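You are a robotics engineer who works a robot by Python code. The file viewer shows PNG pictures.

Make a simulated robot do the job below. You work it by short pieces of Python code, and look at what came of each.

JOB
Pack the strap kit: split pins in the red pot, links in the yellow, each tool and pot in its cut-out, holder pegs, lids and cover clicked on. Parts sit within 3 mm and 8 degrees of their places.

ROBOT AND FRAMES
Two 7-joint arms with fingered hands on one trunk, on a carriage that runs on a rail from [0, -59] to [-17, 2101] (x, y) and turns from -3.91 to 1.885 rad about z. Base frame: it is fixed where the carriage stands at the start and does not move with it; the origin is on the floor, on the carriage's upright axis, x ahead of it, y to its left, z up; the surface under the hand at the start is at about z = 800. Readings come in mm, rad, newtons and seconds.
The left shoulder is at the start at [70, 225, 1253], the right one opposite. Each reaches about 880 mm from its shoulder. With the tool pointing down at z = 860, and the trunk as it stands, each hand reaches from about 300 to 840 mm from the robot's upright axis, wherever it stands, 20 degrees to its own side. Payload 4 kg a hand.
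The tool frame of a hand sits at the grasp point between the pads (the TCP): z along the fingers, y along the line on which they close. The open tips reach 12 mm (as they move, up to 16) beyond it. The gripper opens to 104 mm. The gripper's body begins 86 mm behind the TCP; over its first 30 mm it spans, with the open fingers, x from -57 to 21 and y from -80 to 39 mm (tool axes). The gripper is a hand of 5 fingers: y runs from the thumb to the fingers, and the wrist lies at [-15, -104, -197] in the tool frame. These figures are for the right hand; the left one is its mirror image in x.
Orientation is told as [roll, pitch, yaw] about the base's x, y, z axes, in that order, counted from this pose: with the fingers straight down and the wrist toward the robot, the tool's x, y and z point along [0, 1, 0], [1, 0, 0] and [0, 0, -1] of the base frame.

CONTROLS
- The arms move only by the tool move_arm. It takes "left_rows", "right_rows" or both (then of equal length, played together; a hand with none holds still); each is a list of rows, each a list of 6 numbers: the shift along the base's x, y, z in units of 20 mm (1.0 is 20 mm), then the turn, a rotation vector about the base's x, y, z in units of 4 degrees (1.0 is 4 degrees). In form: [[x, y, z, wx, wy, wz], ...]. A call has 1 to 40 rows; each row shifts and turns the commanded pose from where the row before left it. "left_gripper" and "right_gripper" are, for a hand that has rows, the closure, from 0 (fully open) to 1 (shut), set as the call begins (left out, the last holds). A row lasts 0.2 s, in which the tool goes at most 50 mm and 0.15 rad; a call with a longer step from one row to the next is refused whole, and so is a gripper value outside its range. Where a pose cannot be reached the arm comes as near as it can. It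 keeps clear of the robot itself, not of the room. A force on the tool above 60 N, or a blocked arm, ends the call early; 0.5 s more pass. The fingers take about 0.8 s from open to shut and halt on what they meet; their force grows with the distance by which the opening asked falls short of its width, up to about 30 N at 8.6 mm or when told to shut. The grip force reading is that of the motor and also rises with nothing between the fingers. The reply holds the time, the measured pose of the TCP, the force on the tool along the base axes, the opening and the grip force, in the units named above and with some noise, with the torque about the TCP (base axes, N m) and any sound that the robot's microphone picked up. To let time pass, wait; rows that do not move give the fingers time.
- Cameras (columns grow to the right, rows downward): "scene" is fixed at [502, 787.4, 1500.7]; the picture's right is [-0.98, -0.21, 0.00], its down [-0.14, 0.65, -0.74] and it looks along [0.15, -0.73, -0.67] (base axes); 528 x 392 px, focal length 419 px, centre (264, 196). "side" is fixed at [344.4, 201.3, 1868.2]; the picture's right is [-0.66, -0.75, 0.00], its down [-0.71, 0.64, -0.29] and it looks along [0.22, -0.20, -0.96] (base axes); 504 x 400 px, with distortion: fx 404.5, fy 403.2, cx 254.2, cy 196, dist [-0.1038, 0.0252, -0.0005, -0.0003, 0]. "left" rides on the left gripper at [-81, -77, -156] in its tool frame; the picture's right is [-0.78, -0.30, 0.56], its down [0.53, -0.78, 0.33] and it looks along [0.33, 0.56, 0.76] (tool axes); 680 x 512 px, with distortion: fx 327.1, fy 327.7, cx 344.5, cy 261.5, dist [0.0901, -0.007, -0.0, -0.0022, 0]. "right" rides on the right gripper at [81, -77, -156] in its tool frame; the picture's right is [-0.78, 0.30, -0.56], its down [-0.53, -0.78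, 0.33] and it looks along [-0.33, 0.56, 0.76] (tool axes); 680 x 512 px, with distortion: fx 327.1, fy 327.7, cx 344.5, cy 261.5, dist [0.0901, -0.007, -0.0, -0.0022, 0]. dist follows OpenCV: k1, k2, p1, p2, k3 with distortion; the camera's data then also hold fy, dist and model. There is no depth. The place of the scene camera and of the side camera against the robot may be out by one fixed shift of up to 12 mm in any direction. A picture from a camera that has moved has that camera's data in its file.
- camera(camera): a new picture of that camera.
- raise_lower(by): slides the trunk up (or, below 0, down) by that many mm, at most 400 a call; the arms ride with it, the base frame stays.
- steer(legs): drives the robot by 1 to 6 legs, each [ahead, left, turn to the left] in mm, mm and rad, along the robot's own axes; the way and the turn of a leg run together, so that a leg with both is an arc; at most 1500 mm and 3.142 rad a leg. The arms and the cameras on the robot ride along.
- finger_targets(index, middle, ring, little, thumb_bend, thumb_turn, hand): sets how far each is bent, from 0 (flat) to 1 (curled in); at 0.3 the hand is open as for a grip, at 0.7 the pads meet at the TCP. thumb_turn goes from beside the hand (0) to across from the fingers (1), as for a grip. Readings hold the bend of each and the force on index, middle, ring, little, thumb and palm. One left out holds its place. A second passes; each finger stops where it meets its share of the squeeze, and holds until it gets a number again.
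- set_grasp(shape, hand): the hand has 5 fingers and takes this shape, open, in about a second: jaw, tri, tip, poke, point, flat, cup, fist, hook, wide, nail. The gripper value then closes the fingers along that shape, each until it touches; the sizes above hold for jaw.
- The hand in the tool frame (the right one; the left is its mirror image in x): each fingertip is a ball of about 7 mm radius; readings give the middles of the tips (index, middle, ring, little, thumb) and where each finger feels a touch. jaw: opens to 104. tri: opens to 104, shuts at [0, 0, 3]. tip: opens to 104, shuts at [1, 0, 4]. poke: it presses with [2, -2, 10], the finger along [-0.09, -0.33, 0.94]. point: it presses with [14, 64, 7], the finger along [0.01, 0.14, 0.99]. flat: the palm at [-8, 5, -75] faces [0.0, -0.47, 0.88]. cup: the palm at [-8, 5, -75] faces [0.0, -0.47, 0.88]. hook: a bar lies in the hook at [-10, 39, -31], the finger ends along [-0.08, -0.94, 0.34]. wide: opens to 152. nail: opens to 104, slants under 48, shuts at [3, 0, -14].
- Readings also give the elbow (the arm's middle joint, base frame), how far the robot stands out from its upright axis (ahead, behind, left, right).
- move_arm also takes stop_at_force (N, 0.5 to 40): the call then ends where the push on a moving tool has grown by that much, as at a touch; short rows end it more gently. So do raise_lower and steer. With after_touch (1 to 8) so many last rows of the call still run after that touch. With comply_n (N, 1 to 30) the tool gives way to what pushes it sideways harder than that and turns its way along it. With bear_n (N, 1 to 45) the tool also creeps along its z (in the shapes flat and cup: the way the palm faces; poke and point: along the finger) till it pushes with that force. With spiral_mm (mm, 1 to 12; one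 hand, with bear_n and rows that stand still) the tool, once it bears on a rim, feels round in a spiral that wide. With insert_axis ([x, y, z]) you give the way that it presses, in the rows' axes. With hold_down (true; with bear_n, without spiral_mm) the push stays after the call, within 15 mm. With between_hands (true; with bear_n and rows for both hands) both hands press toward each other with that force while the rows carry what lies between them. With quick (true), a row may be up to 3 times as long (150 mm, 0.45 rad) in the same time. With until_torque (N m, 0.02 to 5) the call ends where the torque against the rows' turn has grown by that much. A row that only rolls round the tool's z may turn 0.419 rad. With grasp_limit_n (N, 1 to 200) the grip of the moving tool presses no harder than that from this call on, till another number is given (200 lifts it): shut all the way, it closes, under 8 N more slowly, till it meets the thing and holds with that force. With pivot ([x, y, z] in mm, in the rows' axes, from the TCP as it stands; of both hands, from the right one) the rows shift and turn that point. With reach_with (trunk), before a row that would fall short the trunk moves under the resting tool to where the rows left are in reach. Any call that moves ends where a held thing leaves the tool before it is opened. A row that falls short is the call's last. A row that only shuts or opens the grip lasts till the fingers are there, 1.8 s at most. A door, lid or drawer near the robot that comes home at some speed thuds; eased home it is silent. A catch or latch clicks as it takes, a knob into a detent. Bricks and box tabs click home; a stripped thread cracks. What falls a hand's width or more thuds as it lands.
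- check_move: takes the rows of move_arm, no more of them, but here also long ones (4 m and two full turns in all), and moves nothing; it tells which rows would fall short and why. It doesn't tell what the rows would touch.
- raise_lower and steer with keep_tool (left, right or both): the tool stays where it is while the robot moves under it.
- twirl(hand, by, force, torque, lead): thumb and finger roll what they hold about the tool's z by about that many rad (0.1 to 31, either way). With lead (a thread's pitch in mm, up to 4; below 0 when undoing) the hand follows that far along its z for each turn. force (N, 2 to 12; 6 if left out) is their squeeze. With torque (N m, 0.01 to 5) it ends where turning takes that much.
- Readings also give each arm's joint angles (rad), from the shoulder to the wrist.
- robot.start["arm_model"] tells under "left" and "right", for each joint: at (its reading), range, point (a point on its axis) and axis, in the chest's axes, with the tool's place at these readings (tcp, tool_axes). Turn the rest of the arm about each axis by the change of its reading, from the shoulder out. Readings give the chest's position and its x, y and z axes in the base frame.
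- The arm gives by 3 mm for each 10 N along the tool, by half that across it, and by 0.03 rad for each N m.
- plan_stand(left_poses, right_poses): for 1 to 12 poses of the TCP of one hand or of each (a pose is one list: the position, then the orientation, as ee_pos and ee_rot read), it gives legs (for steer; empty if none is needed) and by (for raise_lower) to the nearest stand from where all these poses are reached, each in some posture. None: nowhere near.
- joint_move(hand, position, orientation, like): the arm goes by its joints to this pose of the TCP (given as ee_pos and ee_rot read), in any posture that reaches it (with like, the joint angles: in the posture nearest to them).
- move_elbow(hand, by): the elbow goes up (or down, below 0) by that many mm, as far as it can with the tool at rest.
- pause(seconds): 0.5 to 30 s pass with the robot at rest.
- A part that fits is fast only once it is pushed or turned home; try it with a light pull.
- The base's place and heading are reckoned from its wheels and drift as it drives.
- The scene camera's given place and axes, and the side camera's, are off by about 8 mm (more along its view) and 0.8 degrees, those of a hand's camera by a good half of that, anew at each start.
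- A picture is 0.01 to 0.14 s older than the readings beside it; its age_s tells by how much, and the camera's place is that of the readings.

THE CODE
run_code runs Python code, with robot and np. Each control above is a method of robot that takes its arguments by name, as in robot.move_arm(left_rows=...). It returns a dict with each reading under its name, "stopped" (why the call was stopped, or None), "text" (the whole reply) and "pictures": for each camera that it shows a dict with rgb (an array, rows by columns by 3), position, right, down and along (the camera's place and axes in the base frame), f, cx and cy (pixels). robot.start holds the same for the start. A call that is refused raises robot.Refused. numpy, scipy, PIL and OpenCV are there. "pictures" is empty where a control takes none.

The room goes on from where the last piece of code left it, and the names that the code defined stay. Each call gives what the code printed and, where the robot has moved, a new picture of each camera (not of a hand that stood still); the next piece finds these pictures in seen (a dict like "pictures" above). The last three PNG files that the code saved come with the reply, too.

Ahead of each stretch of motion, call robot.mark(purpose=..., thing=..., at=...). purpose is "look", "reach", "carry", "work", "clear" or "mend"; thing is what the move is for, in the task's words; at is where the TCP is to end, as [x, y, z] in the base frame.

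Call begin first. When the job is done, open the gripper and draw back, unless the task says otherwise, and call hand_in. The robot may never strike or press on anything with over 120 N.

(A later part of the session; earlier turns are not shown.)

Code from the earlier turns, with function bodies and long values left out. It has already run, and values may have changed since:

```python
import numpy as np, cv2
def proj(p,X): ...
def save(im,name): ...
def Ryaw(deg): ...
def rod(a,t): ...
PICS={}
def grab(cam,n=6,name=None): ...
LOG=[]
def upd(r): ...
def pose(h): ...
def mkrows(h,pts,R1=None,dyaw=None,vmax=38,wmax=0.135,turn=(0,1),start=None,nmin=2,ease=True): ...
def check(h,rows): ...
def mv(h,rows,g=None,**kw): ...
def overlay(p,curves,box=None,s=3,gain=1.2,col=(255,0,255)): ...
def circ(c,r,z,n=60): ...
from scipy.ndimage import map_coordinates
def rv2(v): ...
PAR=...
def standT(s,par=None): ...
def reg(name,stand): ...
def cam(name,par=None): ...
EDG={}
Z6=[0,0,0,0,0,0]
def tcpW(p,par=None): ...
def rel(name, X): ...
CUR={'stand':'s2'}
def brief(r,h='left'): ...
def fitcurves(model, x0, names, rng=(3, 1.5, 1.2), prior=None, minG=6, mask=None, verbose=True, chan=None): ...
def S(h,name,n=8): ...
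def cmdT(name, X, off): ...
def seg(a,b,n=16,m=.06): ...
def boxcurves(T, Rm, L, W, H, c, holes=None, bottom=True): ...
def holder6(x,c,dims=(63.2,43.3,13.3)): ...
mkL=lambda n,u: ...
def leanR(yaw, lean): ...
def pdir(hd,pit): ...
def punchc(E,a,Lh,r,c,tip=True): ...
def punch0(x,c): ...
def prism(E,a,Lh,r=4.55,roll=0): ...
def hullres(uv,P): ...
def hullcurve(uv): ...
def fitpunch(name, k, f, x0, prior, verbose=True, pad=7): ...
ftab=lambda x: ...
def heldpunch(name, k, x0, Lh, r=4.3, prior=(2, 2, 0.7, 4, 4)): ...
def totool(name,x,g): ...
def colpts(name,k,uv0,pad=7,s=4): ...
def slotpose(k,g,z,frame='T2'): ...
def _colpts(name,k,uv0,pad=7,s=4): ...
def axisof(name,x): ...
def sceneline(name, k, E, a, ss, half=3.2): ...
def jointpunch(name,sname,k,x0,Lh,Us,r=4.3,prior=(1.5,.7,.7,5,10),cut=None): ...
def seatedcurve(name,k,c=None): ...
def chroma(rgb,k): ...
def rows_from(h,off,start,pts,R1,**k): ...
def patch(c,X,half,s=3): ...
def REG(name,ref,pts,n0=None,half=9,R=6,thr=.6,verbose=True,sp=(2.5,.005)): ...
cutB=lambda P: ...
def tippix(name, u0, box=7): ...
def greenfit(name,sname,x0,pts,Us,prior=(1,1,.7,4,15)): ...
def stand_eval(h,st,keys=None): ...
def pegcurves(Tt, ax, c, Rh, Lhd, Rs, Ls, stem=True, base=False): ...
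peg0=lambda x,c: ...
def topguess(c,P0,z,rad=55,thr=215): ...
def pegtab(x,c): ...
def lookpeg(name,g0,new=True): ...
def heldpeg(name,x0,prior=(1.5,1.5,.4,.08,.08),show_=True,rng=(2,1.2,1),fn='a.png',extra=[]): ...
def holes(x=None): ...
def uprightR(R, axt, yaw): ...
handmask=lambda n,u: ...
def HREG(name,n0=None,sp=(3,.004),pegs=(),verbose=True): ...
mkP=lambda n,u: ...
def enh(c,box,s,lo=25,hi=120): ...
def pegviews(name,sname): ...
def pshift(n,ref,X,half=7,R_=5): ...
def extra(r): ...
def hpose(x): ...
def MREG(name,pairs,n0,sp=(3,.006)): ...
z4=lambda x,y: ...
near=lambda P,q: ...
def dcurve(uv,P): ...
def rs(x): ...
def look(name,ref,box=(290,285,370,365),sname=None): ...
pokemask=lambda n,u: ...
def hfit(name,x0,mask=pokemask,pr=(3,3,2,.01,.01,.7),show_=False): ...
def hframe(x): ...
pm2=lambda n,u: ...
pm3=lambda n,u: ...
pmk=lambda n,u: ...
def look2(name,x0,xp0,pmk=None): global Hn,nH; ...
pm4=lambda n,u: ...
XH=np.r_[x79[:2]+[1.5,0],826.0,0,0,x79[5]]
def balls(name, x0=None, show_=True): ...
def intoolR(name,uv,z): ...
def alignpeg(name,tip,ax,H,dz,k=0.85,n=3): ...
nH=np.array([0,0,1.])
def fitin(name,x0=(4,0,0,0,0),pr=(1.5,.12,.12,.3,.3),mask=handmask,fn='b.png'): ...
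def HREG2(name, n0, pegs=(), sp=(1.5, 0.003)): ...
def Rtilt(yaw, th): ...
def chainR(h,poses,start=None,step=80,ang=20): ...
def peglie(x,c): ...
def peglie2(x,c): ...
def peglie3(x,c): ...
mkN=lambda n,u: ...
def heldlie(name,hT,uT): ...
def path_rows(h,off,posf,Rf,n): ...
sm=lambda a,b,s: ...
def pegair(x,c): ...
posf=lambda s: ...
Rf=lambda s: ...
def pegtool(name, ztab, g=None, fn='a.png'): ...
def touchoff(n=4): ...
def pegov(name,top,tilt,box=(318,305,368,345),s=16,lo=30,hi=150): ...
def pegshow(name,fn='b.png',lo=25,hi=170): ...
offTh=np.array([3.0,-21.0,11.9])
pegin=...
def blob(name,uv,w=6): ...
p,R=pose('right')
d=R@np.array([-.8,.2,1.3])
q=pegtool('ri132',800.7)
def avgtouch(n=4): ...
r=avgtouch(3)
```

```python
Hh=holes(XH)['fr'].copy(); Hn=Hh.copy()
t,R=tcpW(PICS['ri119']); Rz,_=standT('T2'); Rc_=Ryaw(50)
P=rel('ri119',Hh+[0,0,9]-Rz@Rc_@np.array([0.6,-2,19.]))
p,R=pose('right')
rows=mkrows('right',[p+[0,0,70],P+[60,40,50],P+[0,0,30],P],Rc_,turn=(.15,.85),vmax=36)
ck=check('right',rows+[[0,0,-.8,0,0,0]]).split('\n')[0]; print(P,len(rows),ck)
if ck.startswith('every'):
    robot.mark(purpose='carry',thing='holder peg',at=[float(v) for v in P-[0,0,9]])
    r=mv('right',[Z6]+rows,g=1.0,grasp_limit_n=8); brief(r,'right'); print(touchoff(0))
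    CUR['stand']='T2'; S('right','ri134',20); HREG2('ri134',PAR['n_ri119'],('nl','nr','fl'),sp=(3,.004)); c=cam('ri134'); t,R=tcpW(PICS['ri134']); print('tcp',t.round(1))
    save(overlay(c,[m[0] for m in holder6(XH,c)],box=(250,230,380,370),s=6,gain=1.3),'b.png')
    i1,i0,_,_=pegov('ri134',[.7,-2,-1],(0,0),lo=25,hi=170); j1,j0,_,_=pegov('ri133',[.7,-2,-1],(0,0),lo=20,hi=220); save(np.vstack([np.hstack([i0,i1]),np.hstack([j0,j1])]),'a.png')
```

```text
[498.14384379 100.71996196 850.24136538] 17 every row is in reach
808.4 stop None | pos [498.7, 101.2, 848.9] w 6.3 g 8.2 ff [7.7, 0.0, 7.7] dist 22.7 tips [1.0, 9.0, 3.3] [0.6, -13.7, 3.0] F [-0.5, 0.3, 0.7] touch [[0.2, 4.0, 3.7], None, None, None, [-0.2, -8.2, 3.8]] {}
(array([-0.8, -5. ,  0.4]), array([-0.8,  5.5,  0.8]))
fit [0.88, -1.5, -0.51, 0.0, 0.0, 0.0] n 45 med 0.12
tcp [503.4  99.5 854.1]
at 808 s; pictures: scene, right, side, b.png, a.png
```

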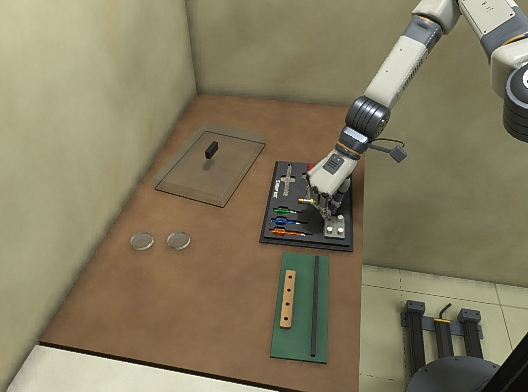

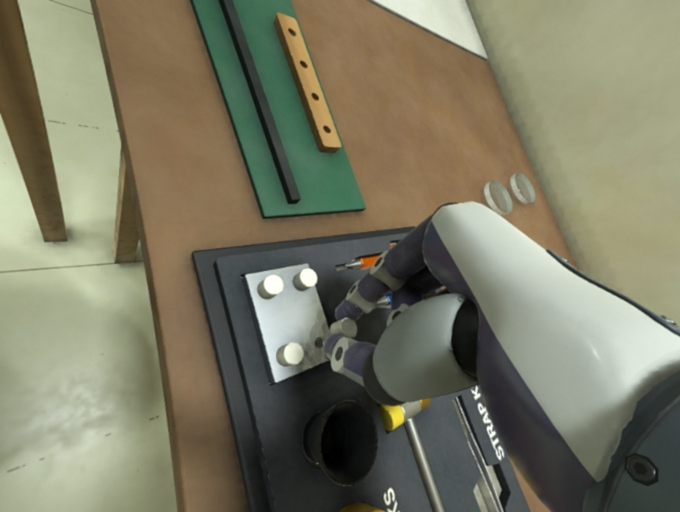

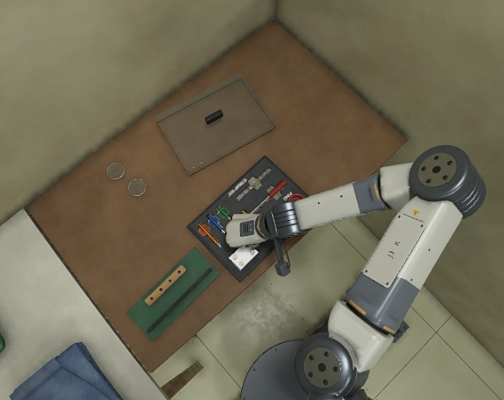

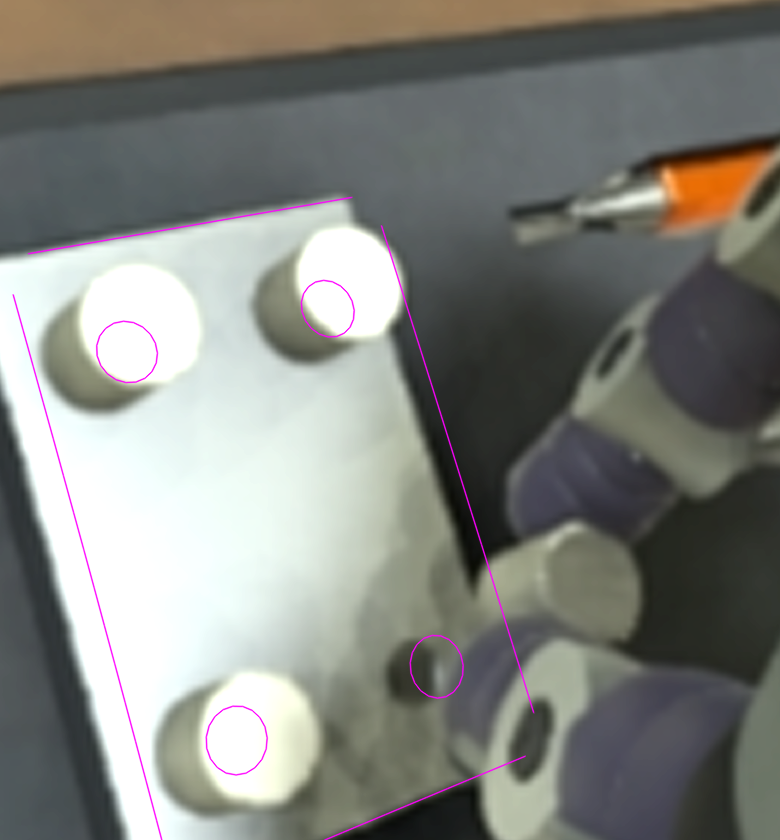

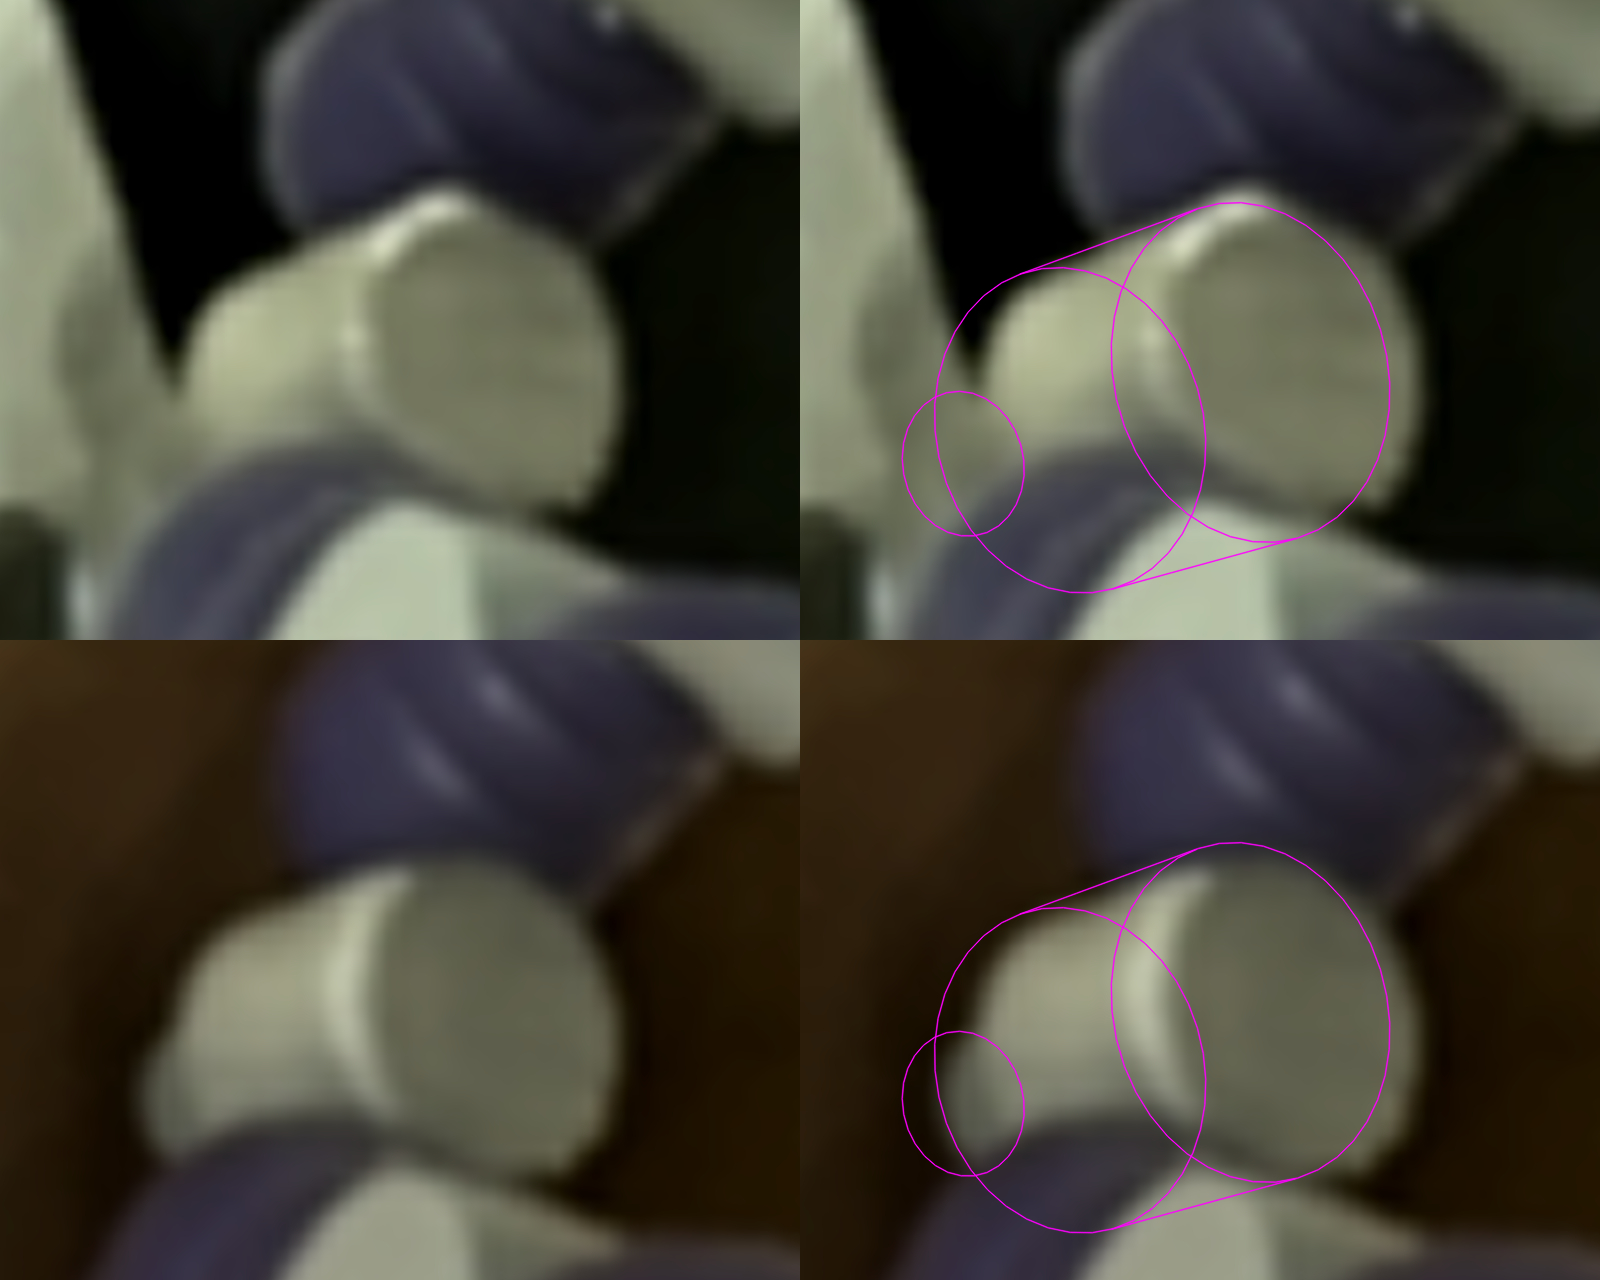

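```python
def HREG3(name,n0,pegs,coarse=True,sp=(2,.003)):
    EDG.pop(name,None); n0=np.array(n0,float); PAR['n_'+name]=n0.copy(); t,R=tcpW(PICS[name]); Rm0=rod(np.array([0,0,1.]),np.radians(XH[5])); c0=cam(name); HS=holes(XH)
    x0=np.zeros(6)
    if coarse:
        G=np.log(cv2.GaussianBlur(c0['rgb'].astype(np.float32).mean(2),(0,0),.8)+8); best=None; inn=[];out=[]
        cs=[XH[:3]+Rm0@[sx*31.6,sy*21.65,0] for sx,sy in ((1,1),(-1,1),(-1,-1),(1,-1))]
        for i in range(4):
            s_=seg(cs[i],cs[(i+1)%4],14); nn=(cs[i]+cs[(i+1)%4])/2-XH[:3]; nn/=np.linalg.norm(nn); inn.append(s_-nn*1.); out.append(s_+nn*1.)
        inn=np.vstack(inn); out=np.vstack(out)
        for dx in np.arange(-7,7.1,.5):
            for dy in np.arange(-7,7.1,.5):
                ui=proj(c0,inn+[dx,dy,0]); uo=proj(c0,out+[dx,dy,0]); ok=np.array([handmask(0,u) for u in ui])
                sc=np.clip(map_coordinates(G,[ui[:,1],ui[:,0]],order=1)-map_coordinates(G,[uo[:,1],uo[:,0]],order=1),-1,1)[ok].sum()
                if best is None or sc>best[0]: best=(sc,dx,dy)
        x0[:2]=best[1:]
    def model(x,c):
        Rr=rv2(x[3:]); T=t+Rr@(XH[:3]-t)+x[:3]; cv=boxcurves(T,Rr@Rm0,63.2,43.3,15.5,c,(19.81,11.86,3.2),bottom=False)
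        return cv[:4]+[q_ for q_,k in zip(cv[4:],('fr','fl','nl','nr')) if k not in pegs]
    x=fitcurves(model,x0,[name],prior=[sp[0]]*3+[sp[1]]*3,mask=handmask,rng=(2,1.2,1))
    Rz,_=standT(PICS[name]['stand']); PAR['n_'+name]=n0-np.r_[Rz.T@x[:3],Rz.T@x[3:]]
HREG3('ri134',PAR['n_ri119'],('nl','nr','fl')); c=cam('ri134'); print(PAR['n_ri134'].round(3))
save(overlay(c,[m[0] for m in holder6(XH,c)]+[circ(holes(XH)[k],6,838) for k in ('nl','nr','fl')],box=(240,250,380,390),s=6,gain=1.2),'b.png')
topT=intoolR('ri134',np.array([348.3,327.6]),-1.3); tipT=intoolR('ri134',np.array([331.0,334.1]),18.6); print(topT.round(1),tipT.round(1))
```

```text
fit [-2.46, -1.64, -0.09, -0.0, -0.0, 0.01] n 76 med 0.08
[ 0.745 -2.728  3.228 -0.008  0.004  0.013]
[-0.3 -1.2 -1.3] [-1.  -1.3 18.6]
at 808 s; pictures: b.png
```

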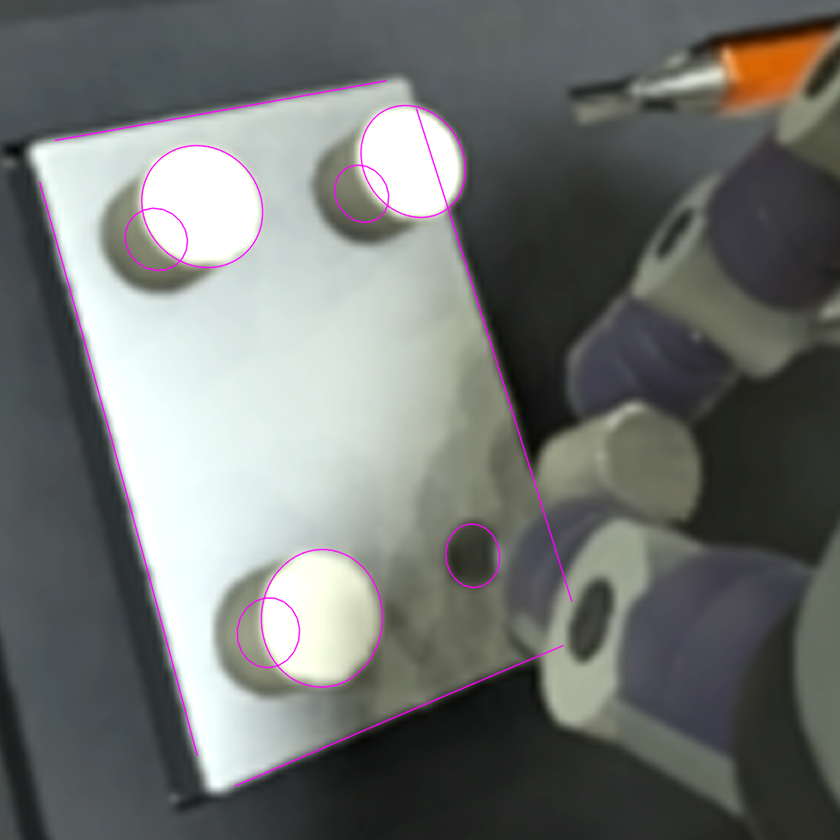

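```python
tipT=np.array([-.55,-1.5,18.6]); axT=topT-tipT; axT/=np.linalg.norm(axT)
t,R=tcpW(PICS['ri134']); tip=t+R@tipT; ax=R@axT; print((Hh-tip).round(1),ax.round(3))
rows,X1=alignpeg('ri134',tip,ax,Hh+[.2,.4,0],2.8,k=.7)
r=mv('right',rows+[Z6]); brief(r,'right')
S('right','ri135',12); HREG3('ri135',PAR['n_ri134'],('nl','nr','fl','fr')); tip,ax=pegshow('ri135')
```

```text
[-3.9 -2.8 -9.1] [0.003 0.023 1.   ]
809.3 stop None | pos [493.8, 98.1, 843.0] w 6.3 g 7.7 ff [7.7, 0.0, 7.7] dist 22.7 tips [1.0, 9.0, 3.3] [0.6, -13.7, 3.0] F [-0.2, 0.1, 0.2] touch [[0.6, 3.7, 3.4], None, None, None, [0.0, -8.0, 2.2]] {}
fit [0.05, 0.38, -0.46, -0.0, -0.0, 0.0] n 48 med 0.07
tcp [502.8  96.5 847.5] ax [-0.004  0.01   1.   ] d [-0.1  0.  -2.9]
at 809 s; pictures: scene, right, side, b.png
```

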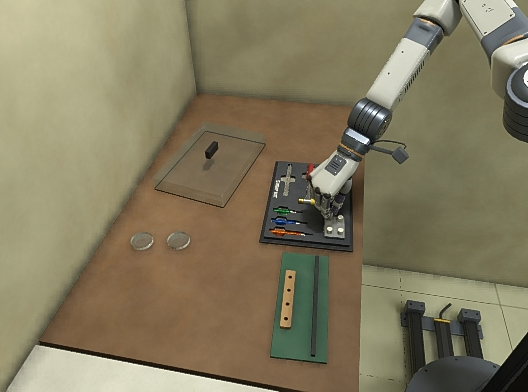

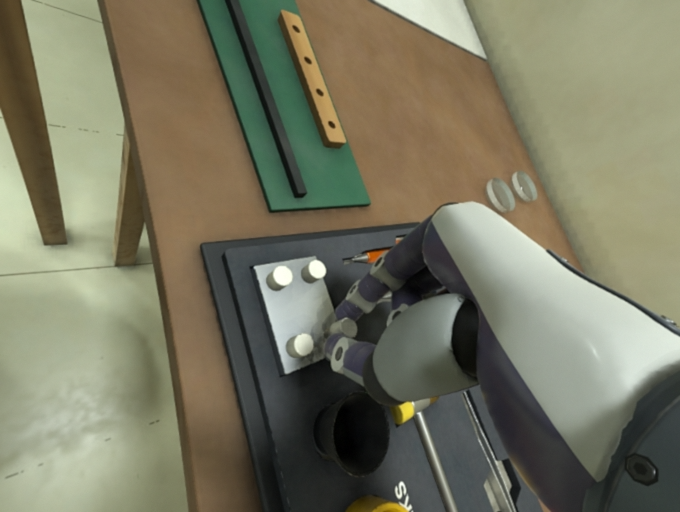

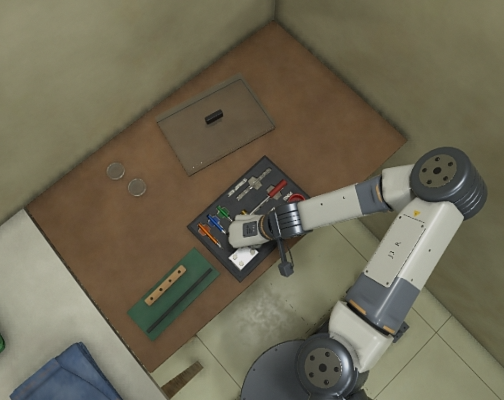

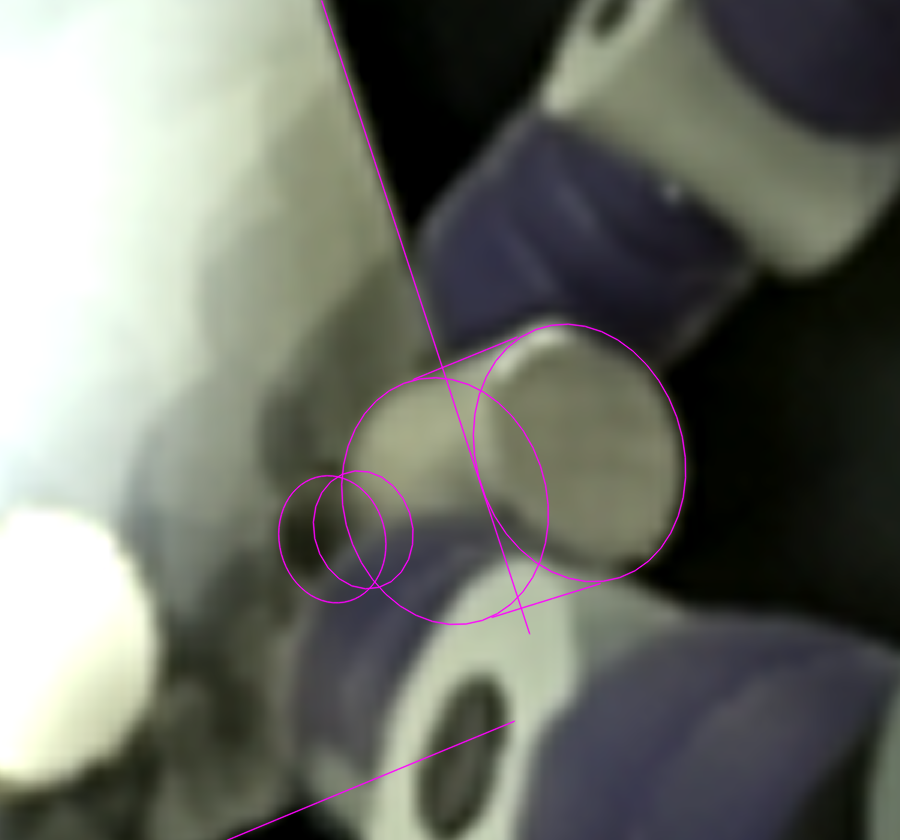

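```python
robot.mark(purpose='work',thing='holder peg',at=[493.8,98.1,833])
r=mv('right',[[0,0.004,-.06,0,0,0]]*2+[[0,0.002,-.04,0,0,0]]*6,stop_at_force=2.4); brief(r,'right'); print(extra(r))
S('right','ri136',12); HREG3('ri136',PAR['n_ri135'],('nl','nr','fl','fr'),coarse=False); tip,ax=pegshow('ri136')
```

```text
811.3 stop stopped in row 8 (right hand): the force on the tool changed by as much as was asked; the commanded pose now lies on the row's line, as far along as the tool got | pos [494.6, 99.0, 838.3] w 6.4 g 8.7 ff [7.8, 0.0, 7.8] dist 21.6 tips [1.0, 9.0, 3.3] [0.4, -12.6, 2.2] F [0.1, -0.5, 0.2] touch [[1.7, 3.6, 3.9], None, None, None, [0.5, -7.4, 2.9]] {}
["stopped in row 8 (right hand): the force on the tool changed by as much as was asked; the commanded pose now lies on the row's line, as far along as the tool got"]
fit [0.07, -0.7, -0.13, 0.0, 0.0, -0.01] n 46 med 0.08
tcp [502.1  97.8 843.3] ax [-0.004  0.01   1.   ] d [ 0.7 -1.2  1.3]
at 811 s; pictures: scene, right, side, b.png
```

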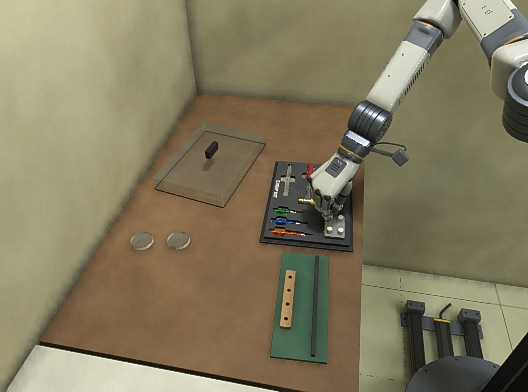

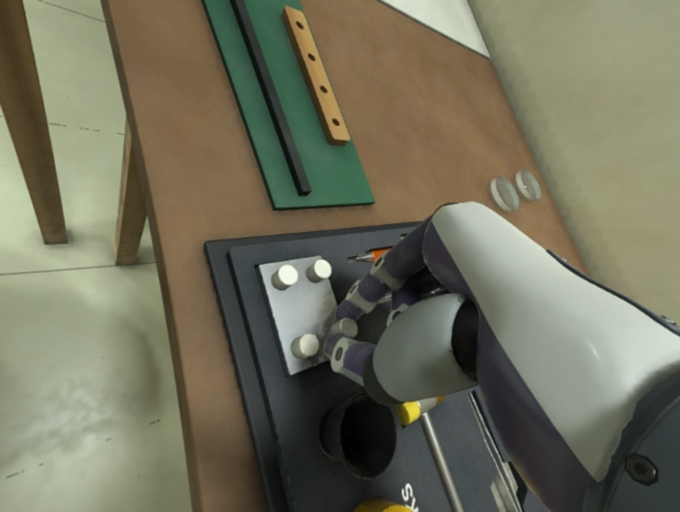

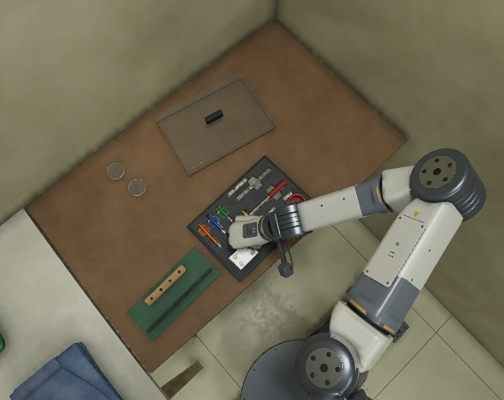

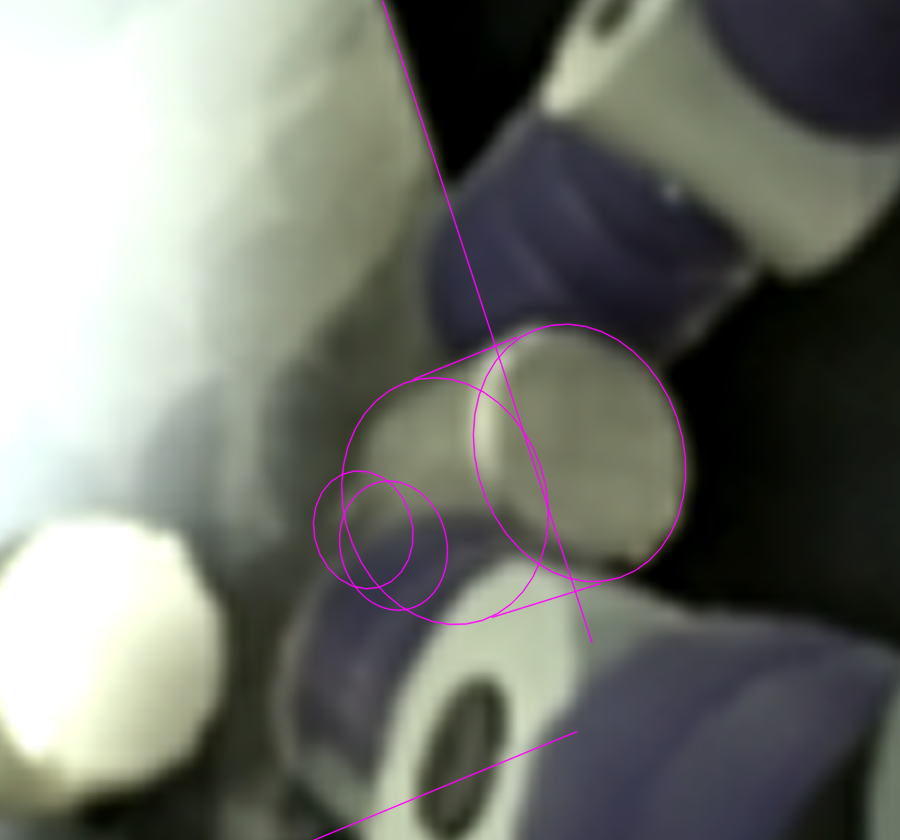

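```python
r=mv('right',[[.025,-.04,0,0,0,0]]+[Z6]*6,bear_n=9,insert_axis=[0,0,-1]); brief(r,'right'); print(extra(r),r['right_ft_force'],touchoff(0) if r.get('right_touch') and r['right_touch'][0] and r['right_touch'][4] else None)
S('right','ri137',12); HREG3('ri137',PAR['n_ri136'],('nl','nr','fl','fr'),coarse=False); tip,ax=pegshow('ri137')
```

```text
813.0 stop None | pos [494.5, 100.7, 835.0] w 6.7 g 8.2 ff [8.0, 0.0, 9.7] dist 21.0 tips [0.1, 8.3, 4.2] [0.4, -12.6, 2.2] F [-0.33, -0.69, 5.94] touch [[0.5, 3.9, 4.1], None, None, None, [0.2, -7.4, 3.6]] {}
[] [-0.9, -1.0, 7.3] (array([ 0.4, -4.4, -0.1]), array([-0.2,  5.2,  1.4]))
fit [-0.19, 0.78, 0.99, 0.0, 0.0, -0.0] n 44 med 0.08
tcp [502.5  97.8 839.5] ax [-0.006  0.009  1.   ] d [ 0.2 -1.2  5.2]
at 813 s; pictures: scene, right, side, b.png
```

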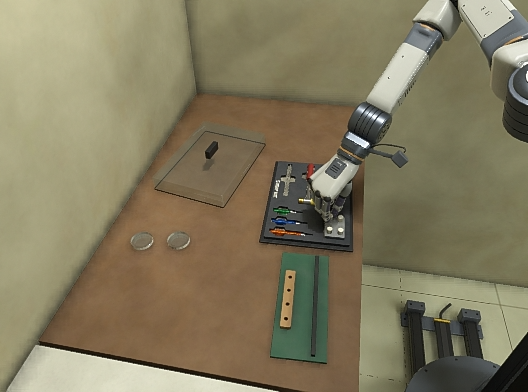

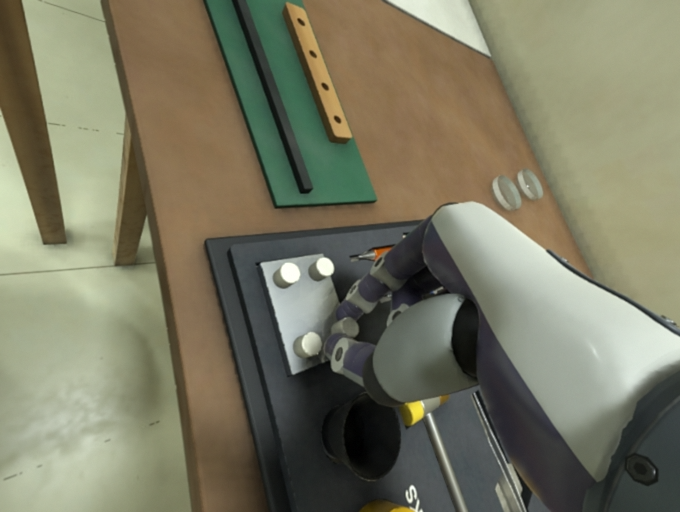

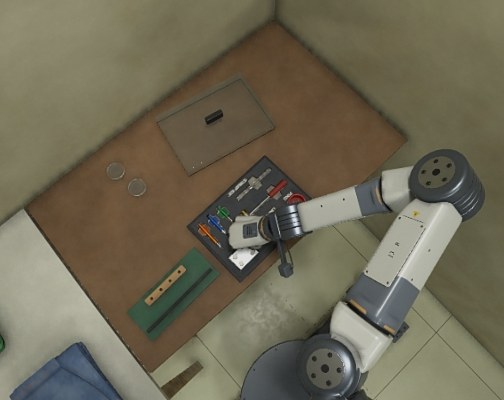

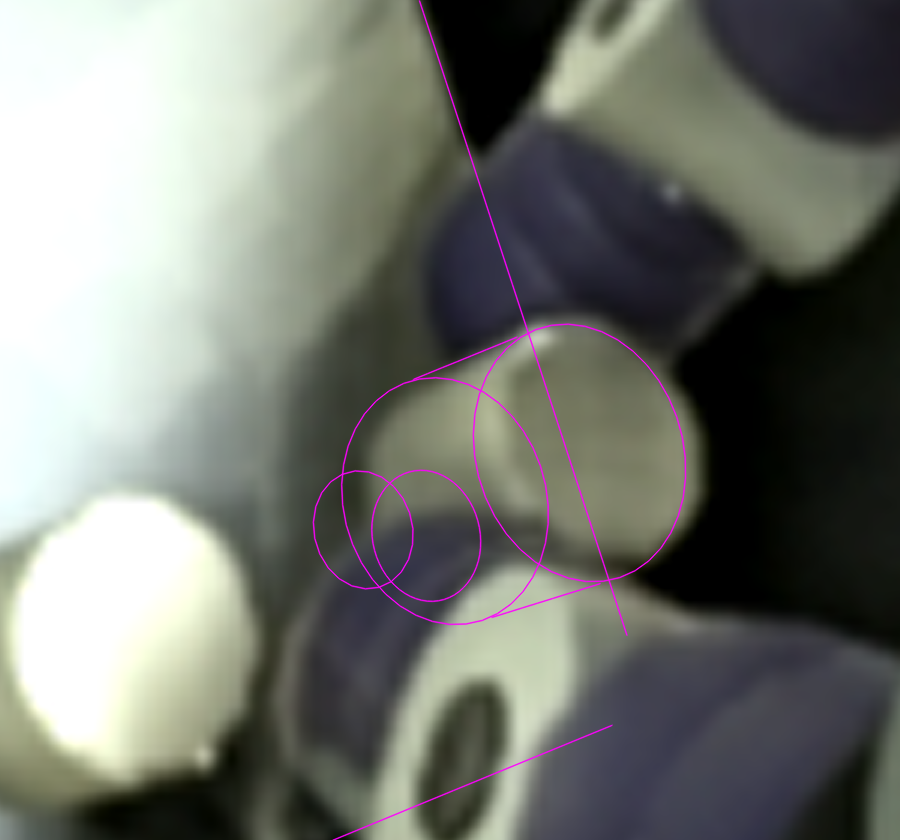

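```python
r=mv('right',[[0,0,.12,0,0,0],Z6]); print(r['right_ft_force'])
r=mv('right',[Z6,Z6],g=0.81); brief(r,'right')
S('right','ri138',12); HREG3('ri138',PAR['n_ri137'],('nl','nr','fl','fr'),coarse=False); c=cam('ri138')
def fitin(name,x0=(4,0,0,0,0),pr=(1.2,.08,.08,.2,.2),mask=None,fn='b.png'):
    x=fitcurves(pegin,np.array(x0,float),[name],prior=list(pr),mask=mask,rng=(2,1.2,1),minG=3); c=cam(name)
    ax=rv2([x[1],x[2],0])@nH; top=Hn+np.r_[x[3],x[4],0]+ax*(20-x[0]); u=proj(c,Hn+[0,0,8]).ravel()
    save(overlay(c,[m_[0] for m_ in pegin(x,c)]+[circ(Hn,5.9,826+20-x[0])],box=(u[0]-40,u[1]-40,u[0]+50,u[1]+40),s=10,gain=1.4),fn); print('top-hole',(top-Hn).round(1)); return x,top
xin,top=fitin('ri138',(3.5,-.05,0,0,0))
```

```text
[-0.2, 0.1, 3.8]
815.0 stop None | pos [494.4, 98.4, 834.5] w 21.9 g 0.0 ff [0.1, 0.1, 0.3] dist 36.3 tips [-0.2, 18.3, 4.2] [-0.1, -18.0, 3.1] F [0.05, -0.21, 0.82] touch [None, None, None, None, [3.5, -21.4, 11.4]] {}
fit [0.41, 0.31, -0.22, -0.0, -0.0, 0.0] n 41 med 0.08
fit [3.36, -0.06, -0.07, 0.44, 0.08] n 73 med 0.17
top-hole [-0.7  1.1 16.6]
at 815 s; pictures: scene, right, side, b.png
```

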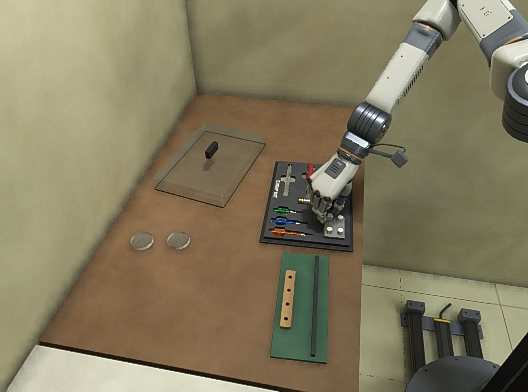

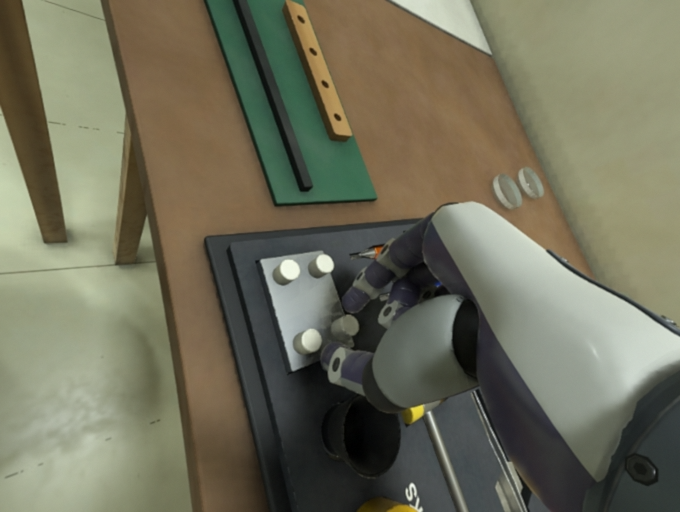

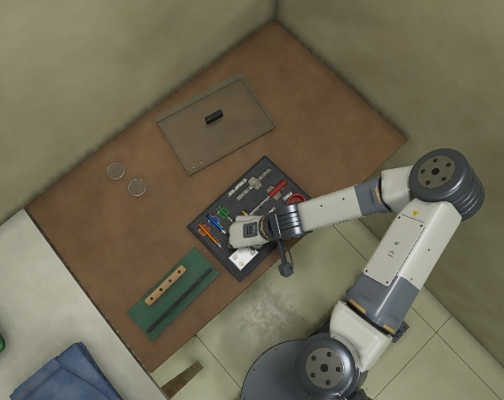

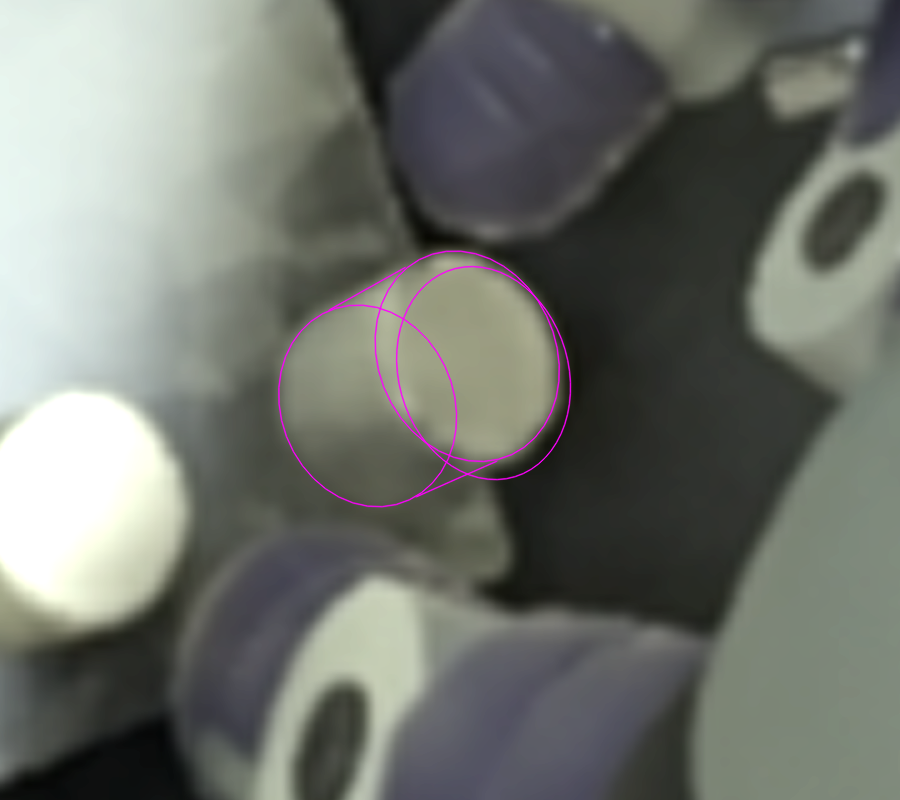

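```python
P1=cmdT('ri138',np.r_[Hh[:2]+[-.4,1.2],826+16.6+3.2],offTh); p0,Rs=pose('right'); print(P1-p0)
robot.mark(purpose='work',thing='holder peg',at=[float(v) for v in P1-[0,0,7.5]])
rows=[[0,0,.35,0,0,0],[0,0,.65,0,0,0]]+mkrows('right',[p0+[0,0,26],P1+[0,0,5],P1+[0,0,1.0]],nmin=3,start=(p0+[0,0,20],Rs))
r=mv('right',rows+[Z6]); brief(r,'right')
S('right','ri139'); HREG3('ri139',PAR['n_ri138'],('nl','nr','fl','fr')); c=cam('ri139'); t,R=tcpW(PICS['ri139']); nl_=t+R@offTh-Hh; print('nail',nl_.round(1))
save(overlay(c,[m[0] for m in holder6(XH,c)][:4]+[m[0] for m in pegin(xin,c)],box=(280,320,370,400),s=10,gain=1.5),'a.png')
```

```text
[14.65932806 14.81496294 19.17455371]
816.3 stop None | pos [508.1, 113.6, 854.5] w 22.1 g 0.0 ff [0.1, 0.0, 0.0] dist 36.3 tips [-0.2, 18.3, 4.2] [-0.1, -18.0, 3.1] F [0.2, 0.2, 0.1] touch None {}
fit [0.23, -0.74, 0.09, -0.0, -0.0, 0.0] n 62 med 0.1
nail [-2.   2.2 21.5]
at 816 s; pictures: scene, right, side, a.png
```

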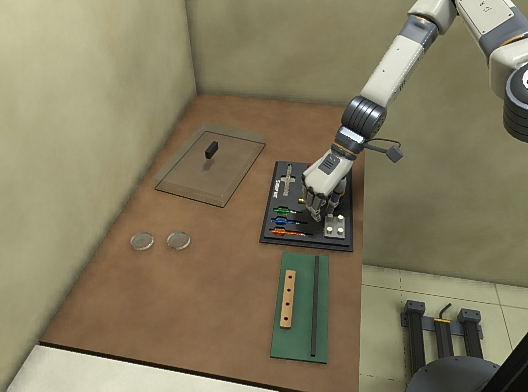

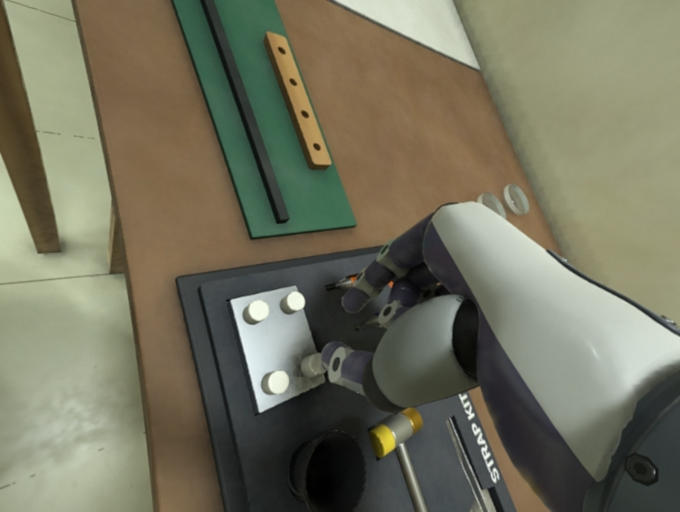

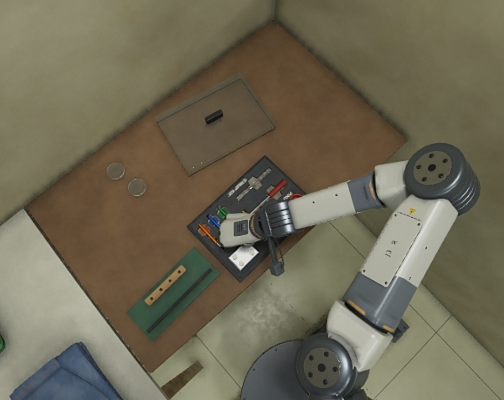

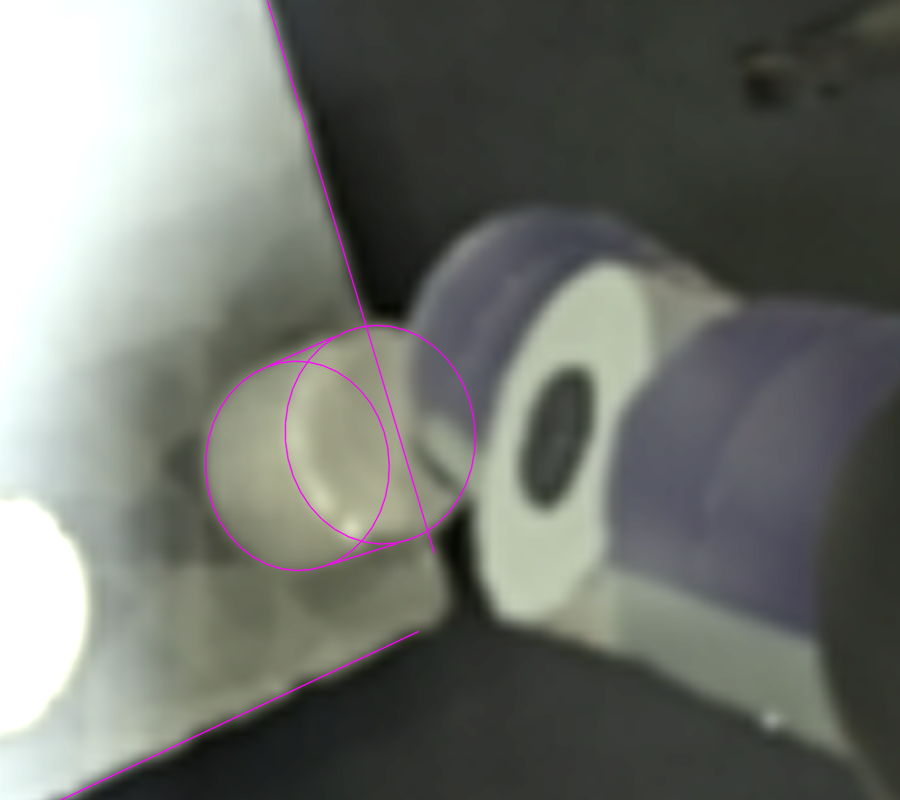

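```python
r=mv('right',[[.02,-.03,-.07,0,0,0],[.01,-.01,-.08,0,0,0]]+[[0,0,-.06,0,0,0]]*4,stop_at_force=2.2); brief(r,'right')
r=mv('right',[[.012,-.025,0,0,0,0]]*2+[Z6]*8,bear_n=14,insert_axis=[0,0,-1]); brief(r,'right'); print(r['right_ft_force'],extra(r))
S('right','ri140'); HREG3('ri140',PAR['n_ri139'],('nl','nr','fl','fr')); c=cam('ri140'); t,R=tcpW(PICS['ri140']); print('nail',(t+R@offTh-Hh).round(1))
save(overlay(c,[m[0] for m in holder6(XH,c)][:4]+[m[0] for m in pegin([8,0,0,0,0],c)],box=(280,320,370,400),s=10,gain=1.5),'a.png')
```

```text
818.0 stop stopped in row 6 (right hand): the force on the tool changed by as much as was asked; the commanded pose now lies on the row's line, as far along as the tool got | pos [509.1, 111.3, 849.9] w 21.8 g 0.0 ff [0.0, 0.0, 0.4] dist 36.3 tips [-0.2, 18.3, 4.2] [-0.1, -18.0, 3.1] F [0.9, -0.5, 0.8] touch [None, None, None, None, [2.6, -21.7, 12.3]] {}
820.3 stop None | pos [508.4, 112.4, 845.8] w 20.1 g 0.1 ff [0.0, 0.0, 13.4] dist 36.3 tips [-0.2, 18.3, 4.2] [-0.1, -18.0, 3.1] F [-0.14, -0.86, 12.48] touch [None, None, None, None, [2.3, -21.2, 11.2]] {'heard': 'snap'}
[-0.4, -1.4, 13.4] ['heard: snap']
fit [-0.8, 0.16, -0.19, -0.0, -0.0, 0.0] n 60 med 0.05
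nail [-1.3  1.6 12.8]
at 820 s; pictures: scene, right, side, a.png
```

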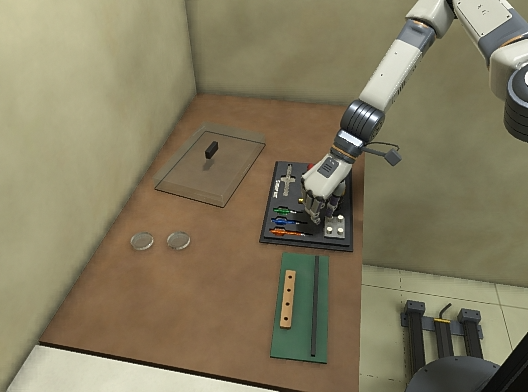

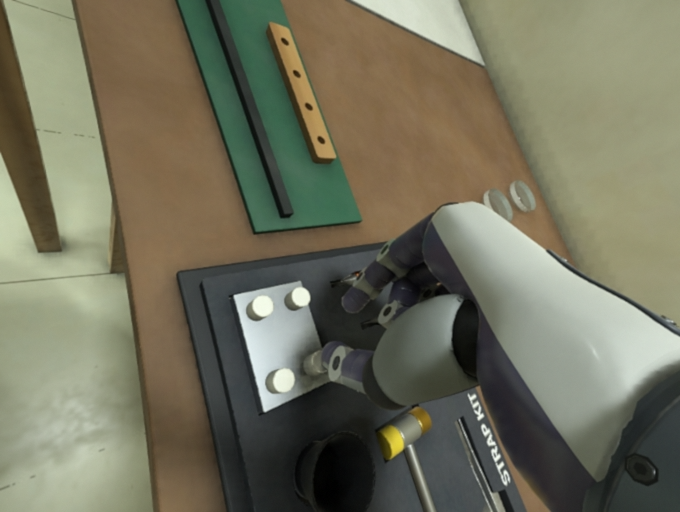

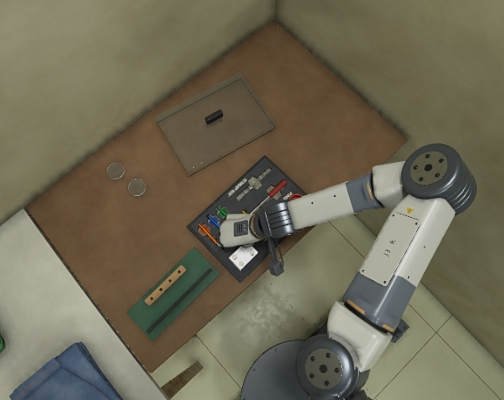

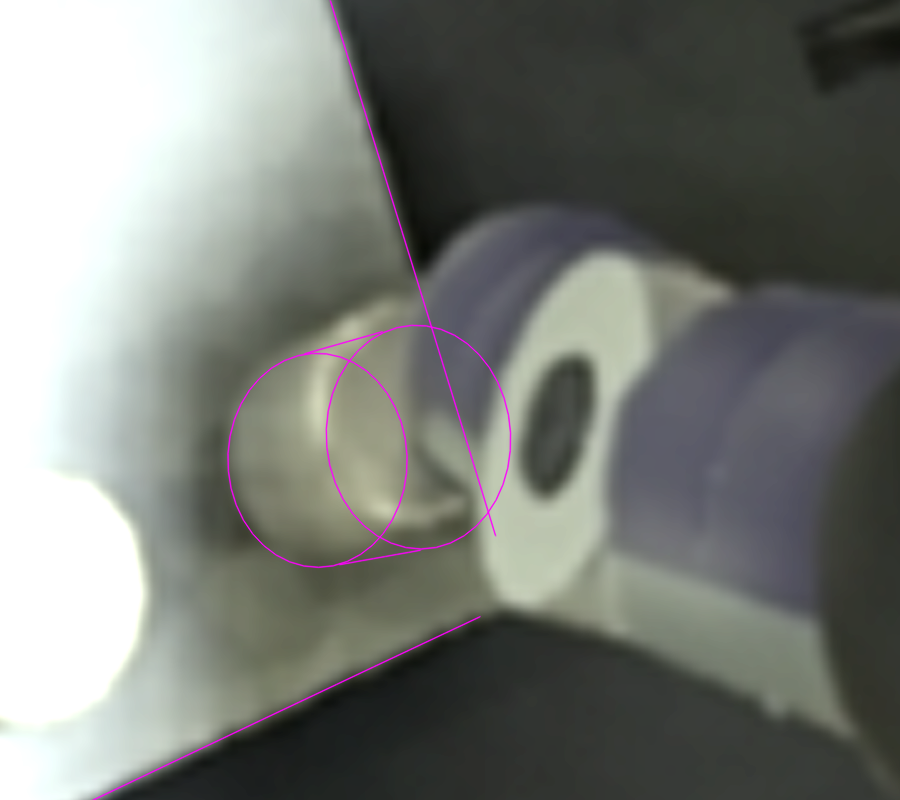

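```python
save(np.hstack([overlay(cam('ri98'),[],box=(315,385,470,512),s=5,gain=1.3),overlay(cam('ri99'),[],box=(325,385,480,512),s=5,gain=1.3)]),'a.png')
S('right','ri141',20); PAR['n_ri141']=PAR['n_ri140'].copy()
i1=overlay(cam('ri141'),[],box=(475,170,545,235),s=11,gain=1.2); i2=overlay(cam('ri107'),[],box=(603,97,673,162),s=11,gain=1.2); save(np.hstack([i1,i2]),'b.png')
grab('scene',30,'sc43'); reg('sc43','s2'); grab('side',30,'si24'); reg('si24','s2')
save(np.hstack([overlay(cam('sc43'),[],box=(122,220,200,262),s=12,gain=1.3),overlay(cam('si24'),[],box=(98,158,154,200),s=12,gain=1.3)]),'c.png')
```

```text
at 820 s; pictures: a.png, b.png, c.png
```

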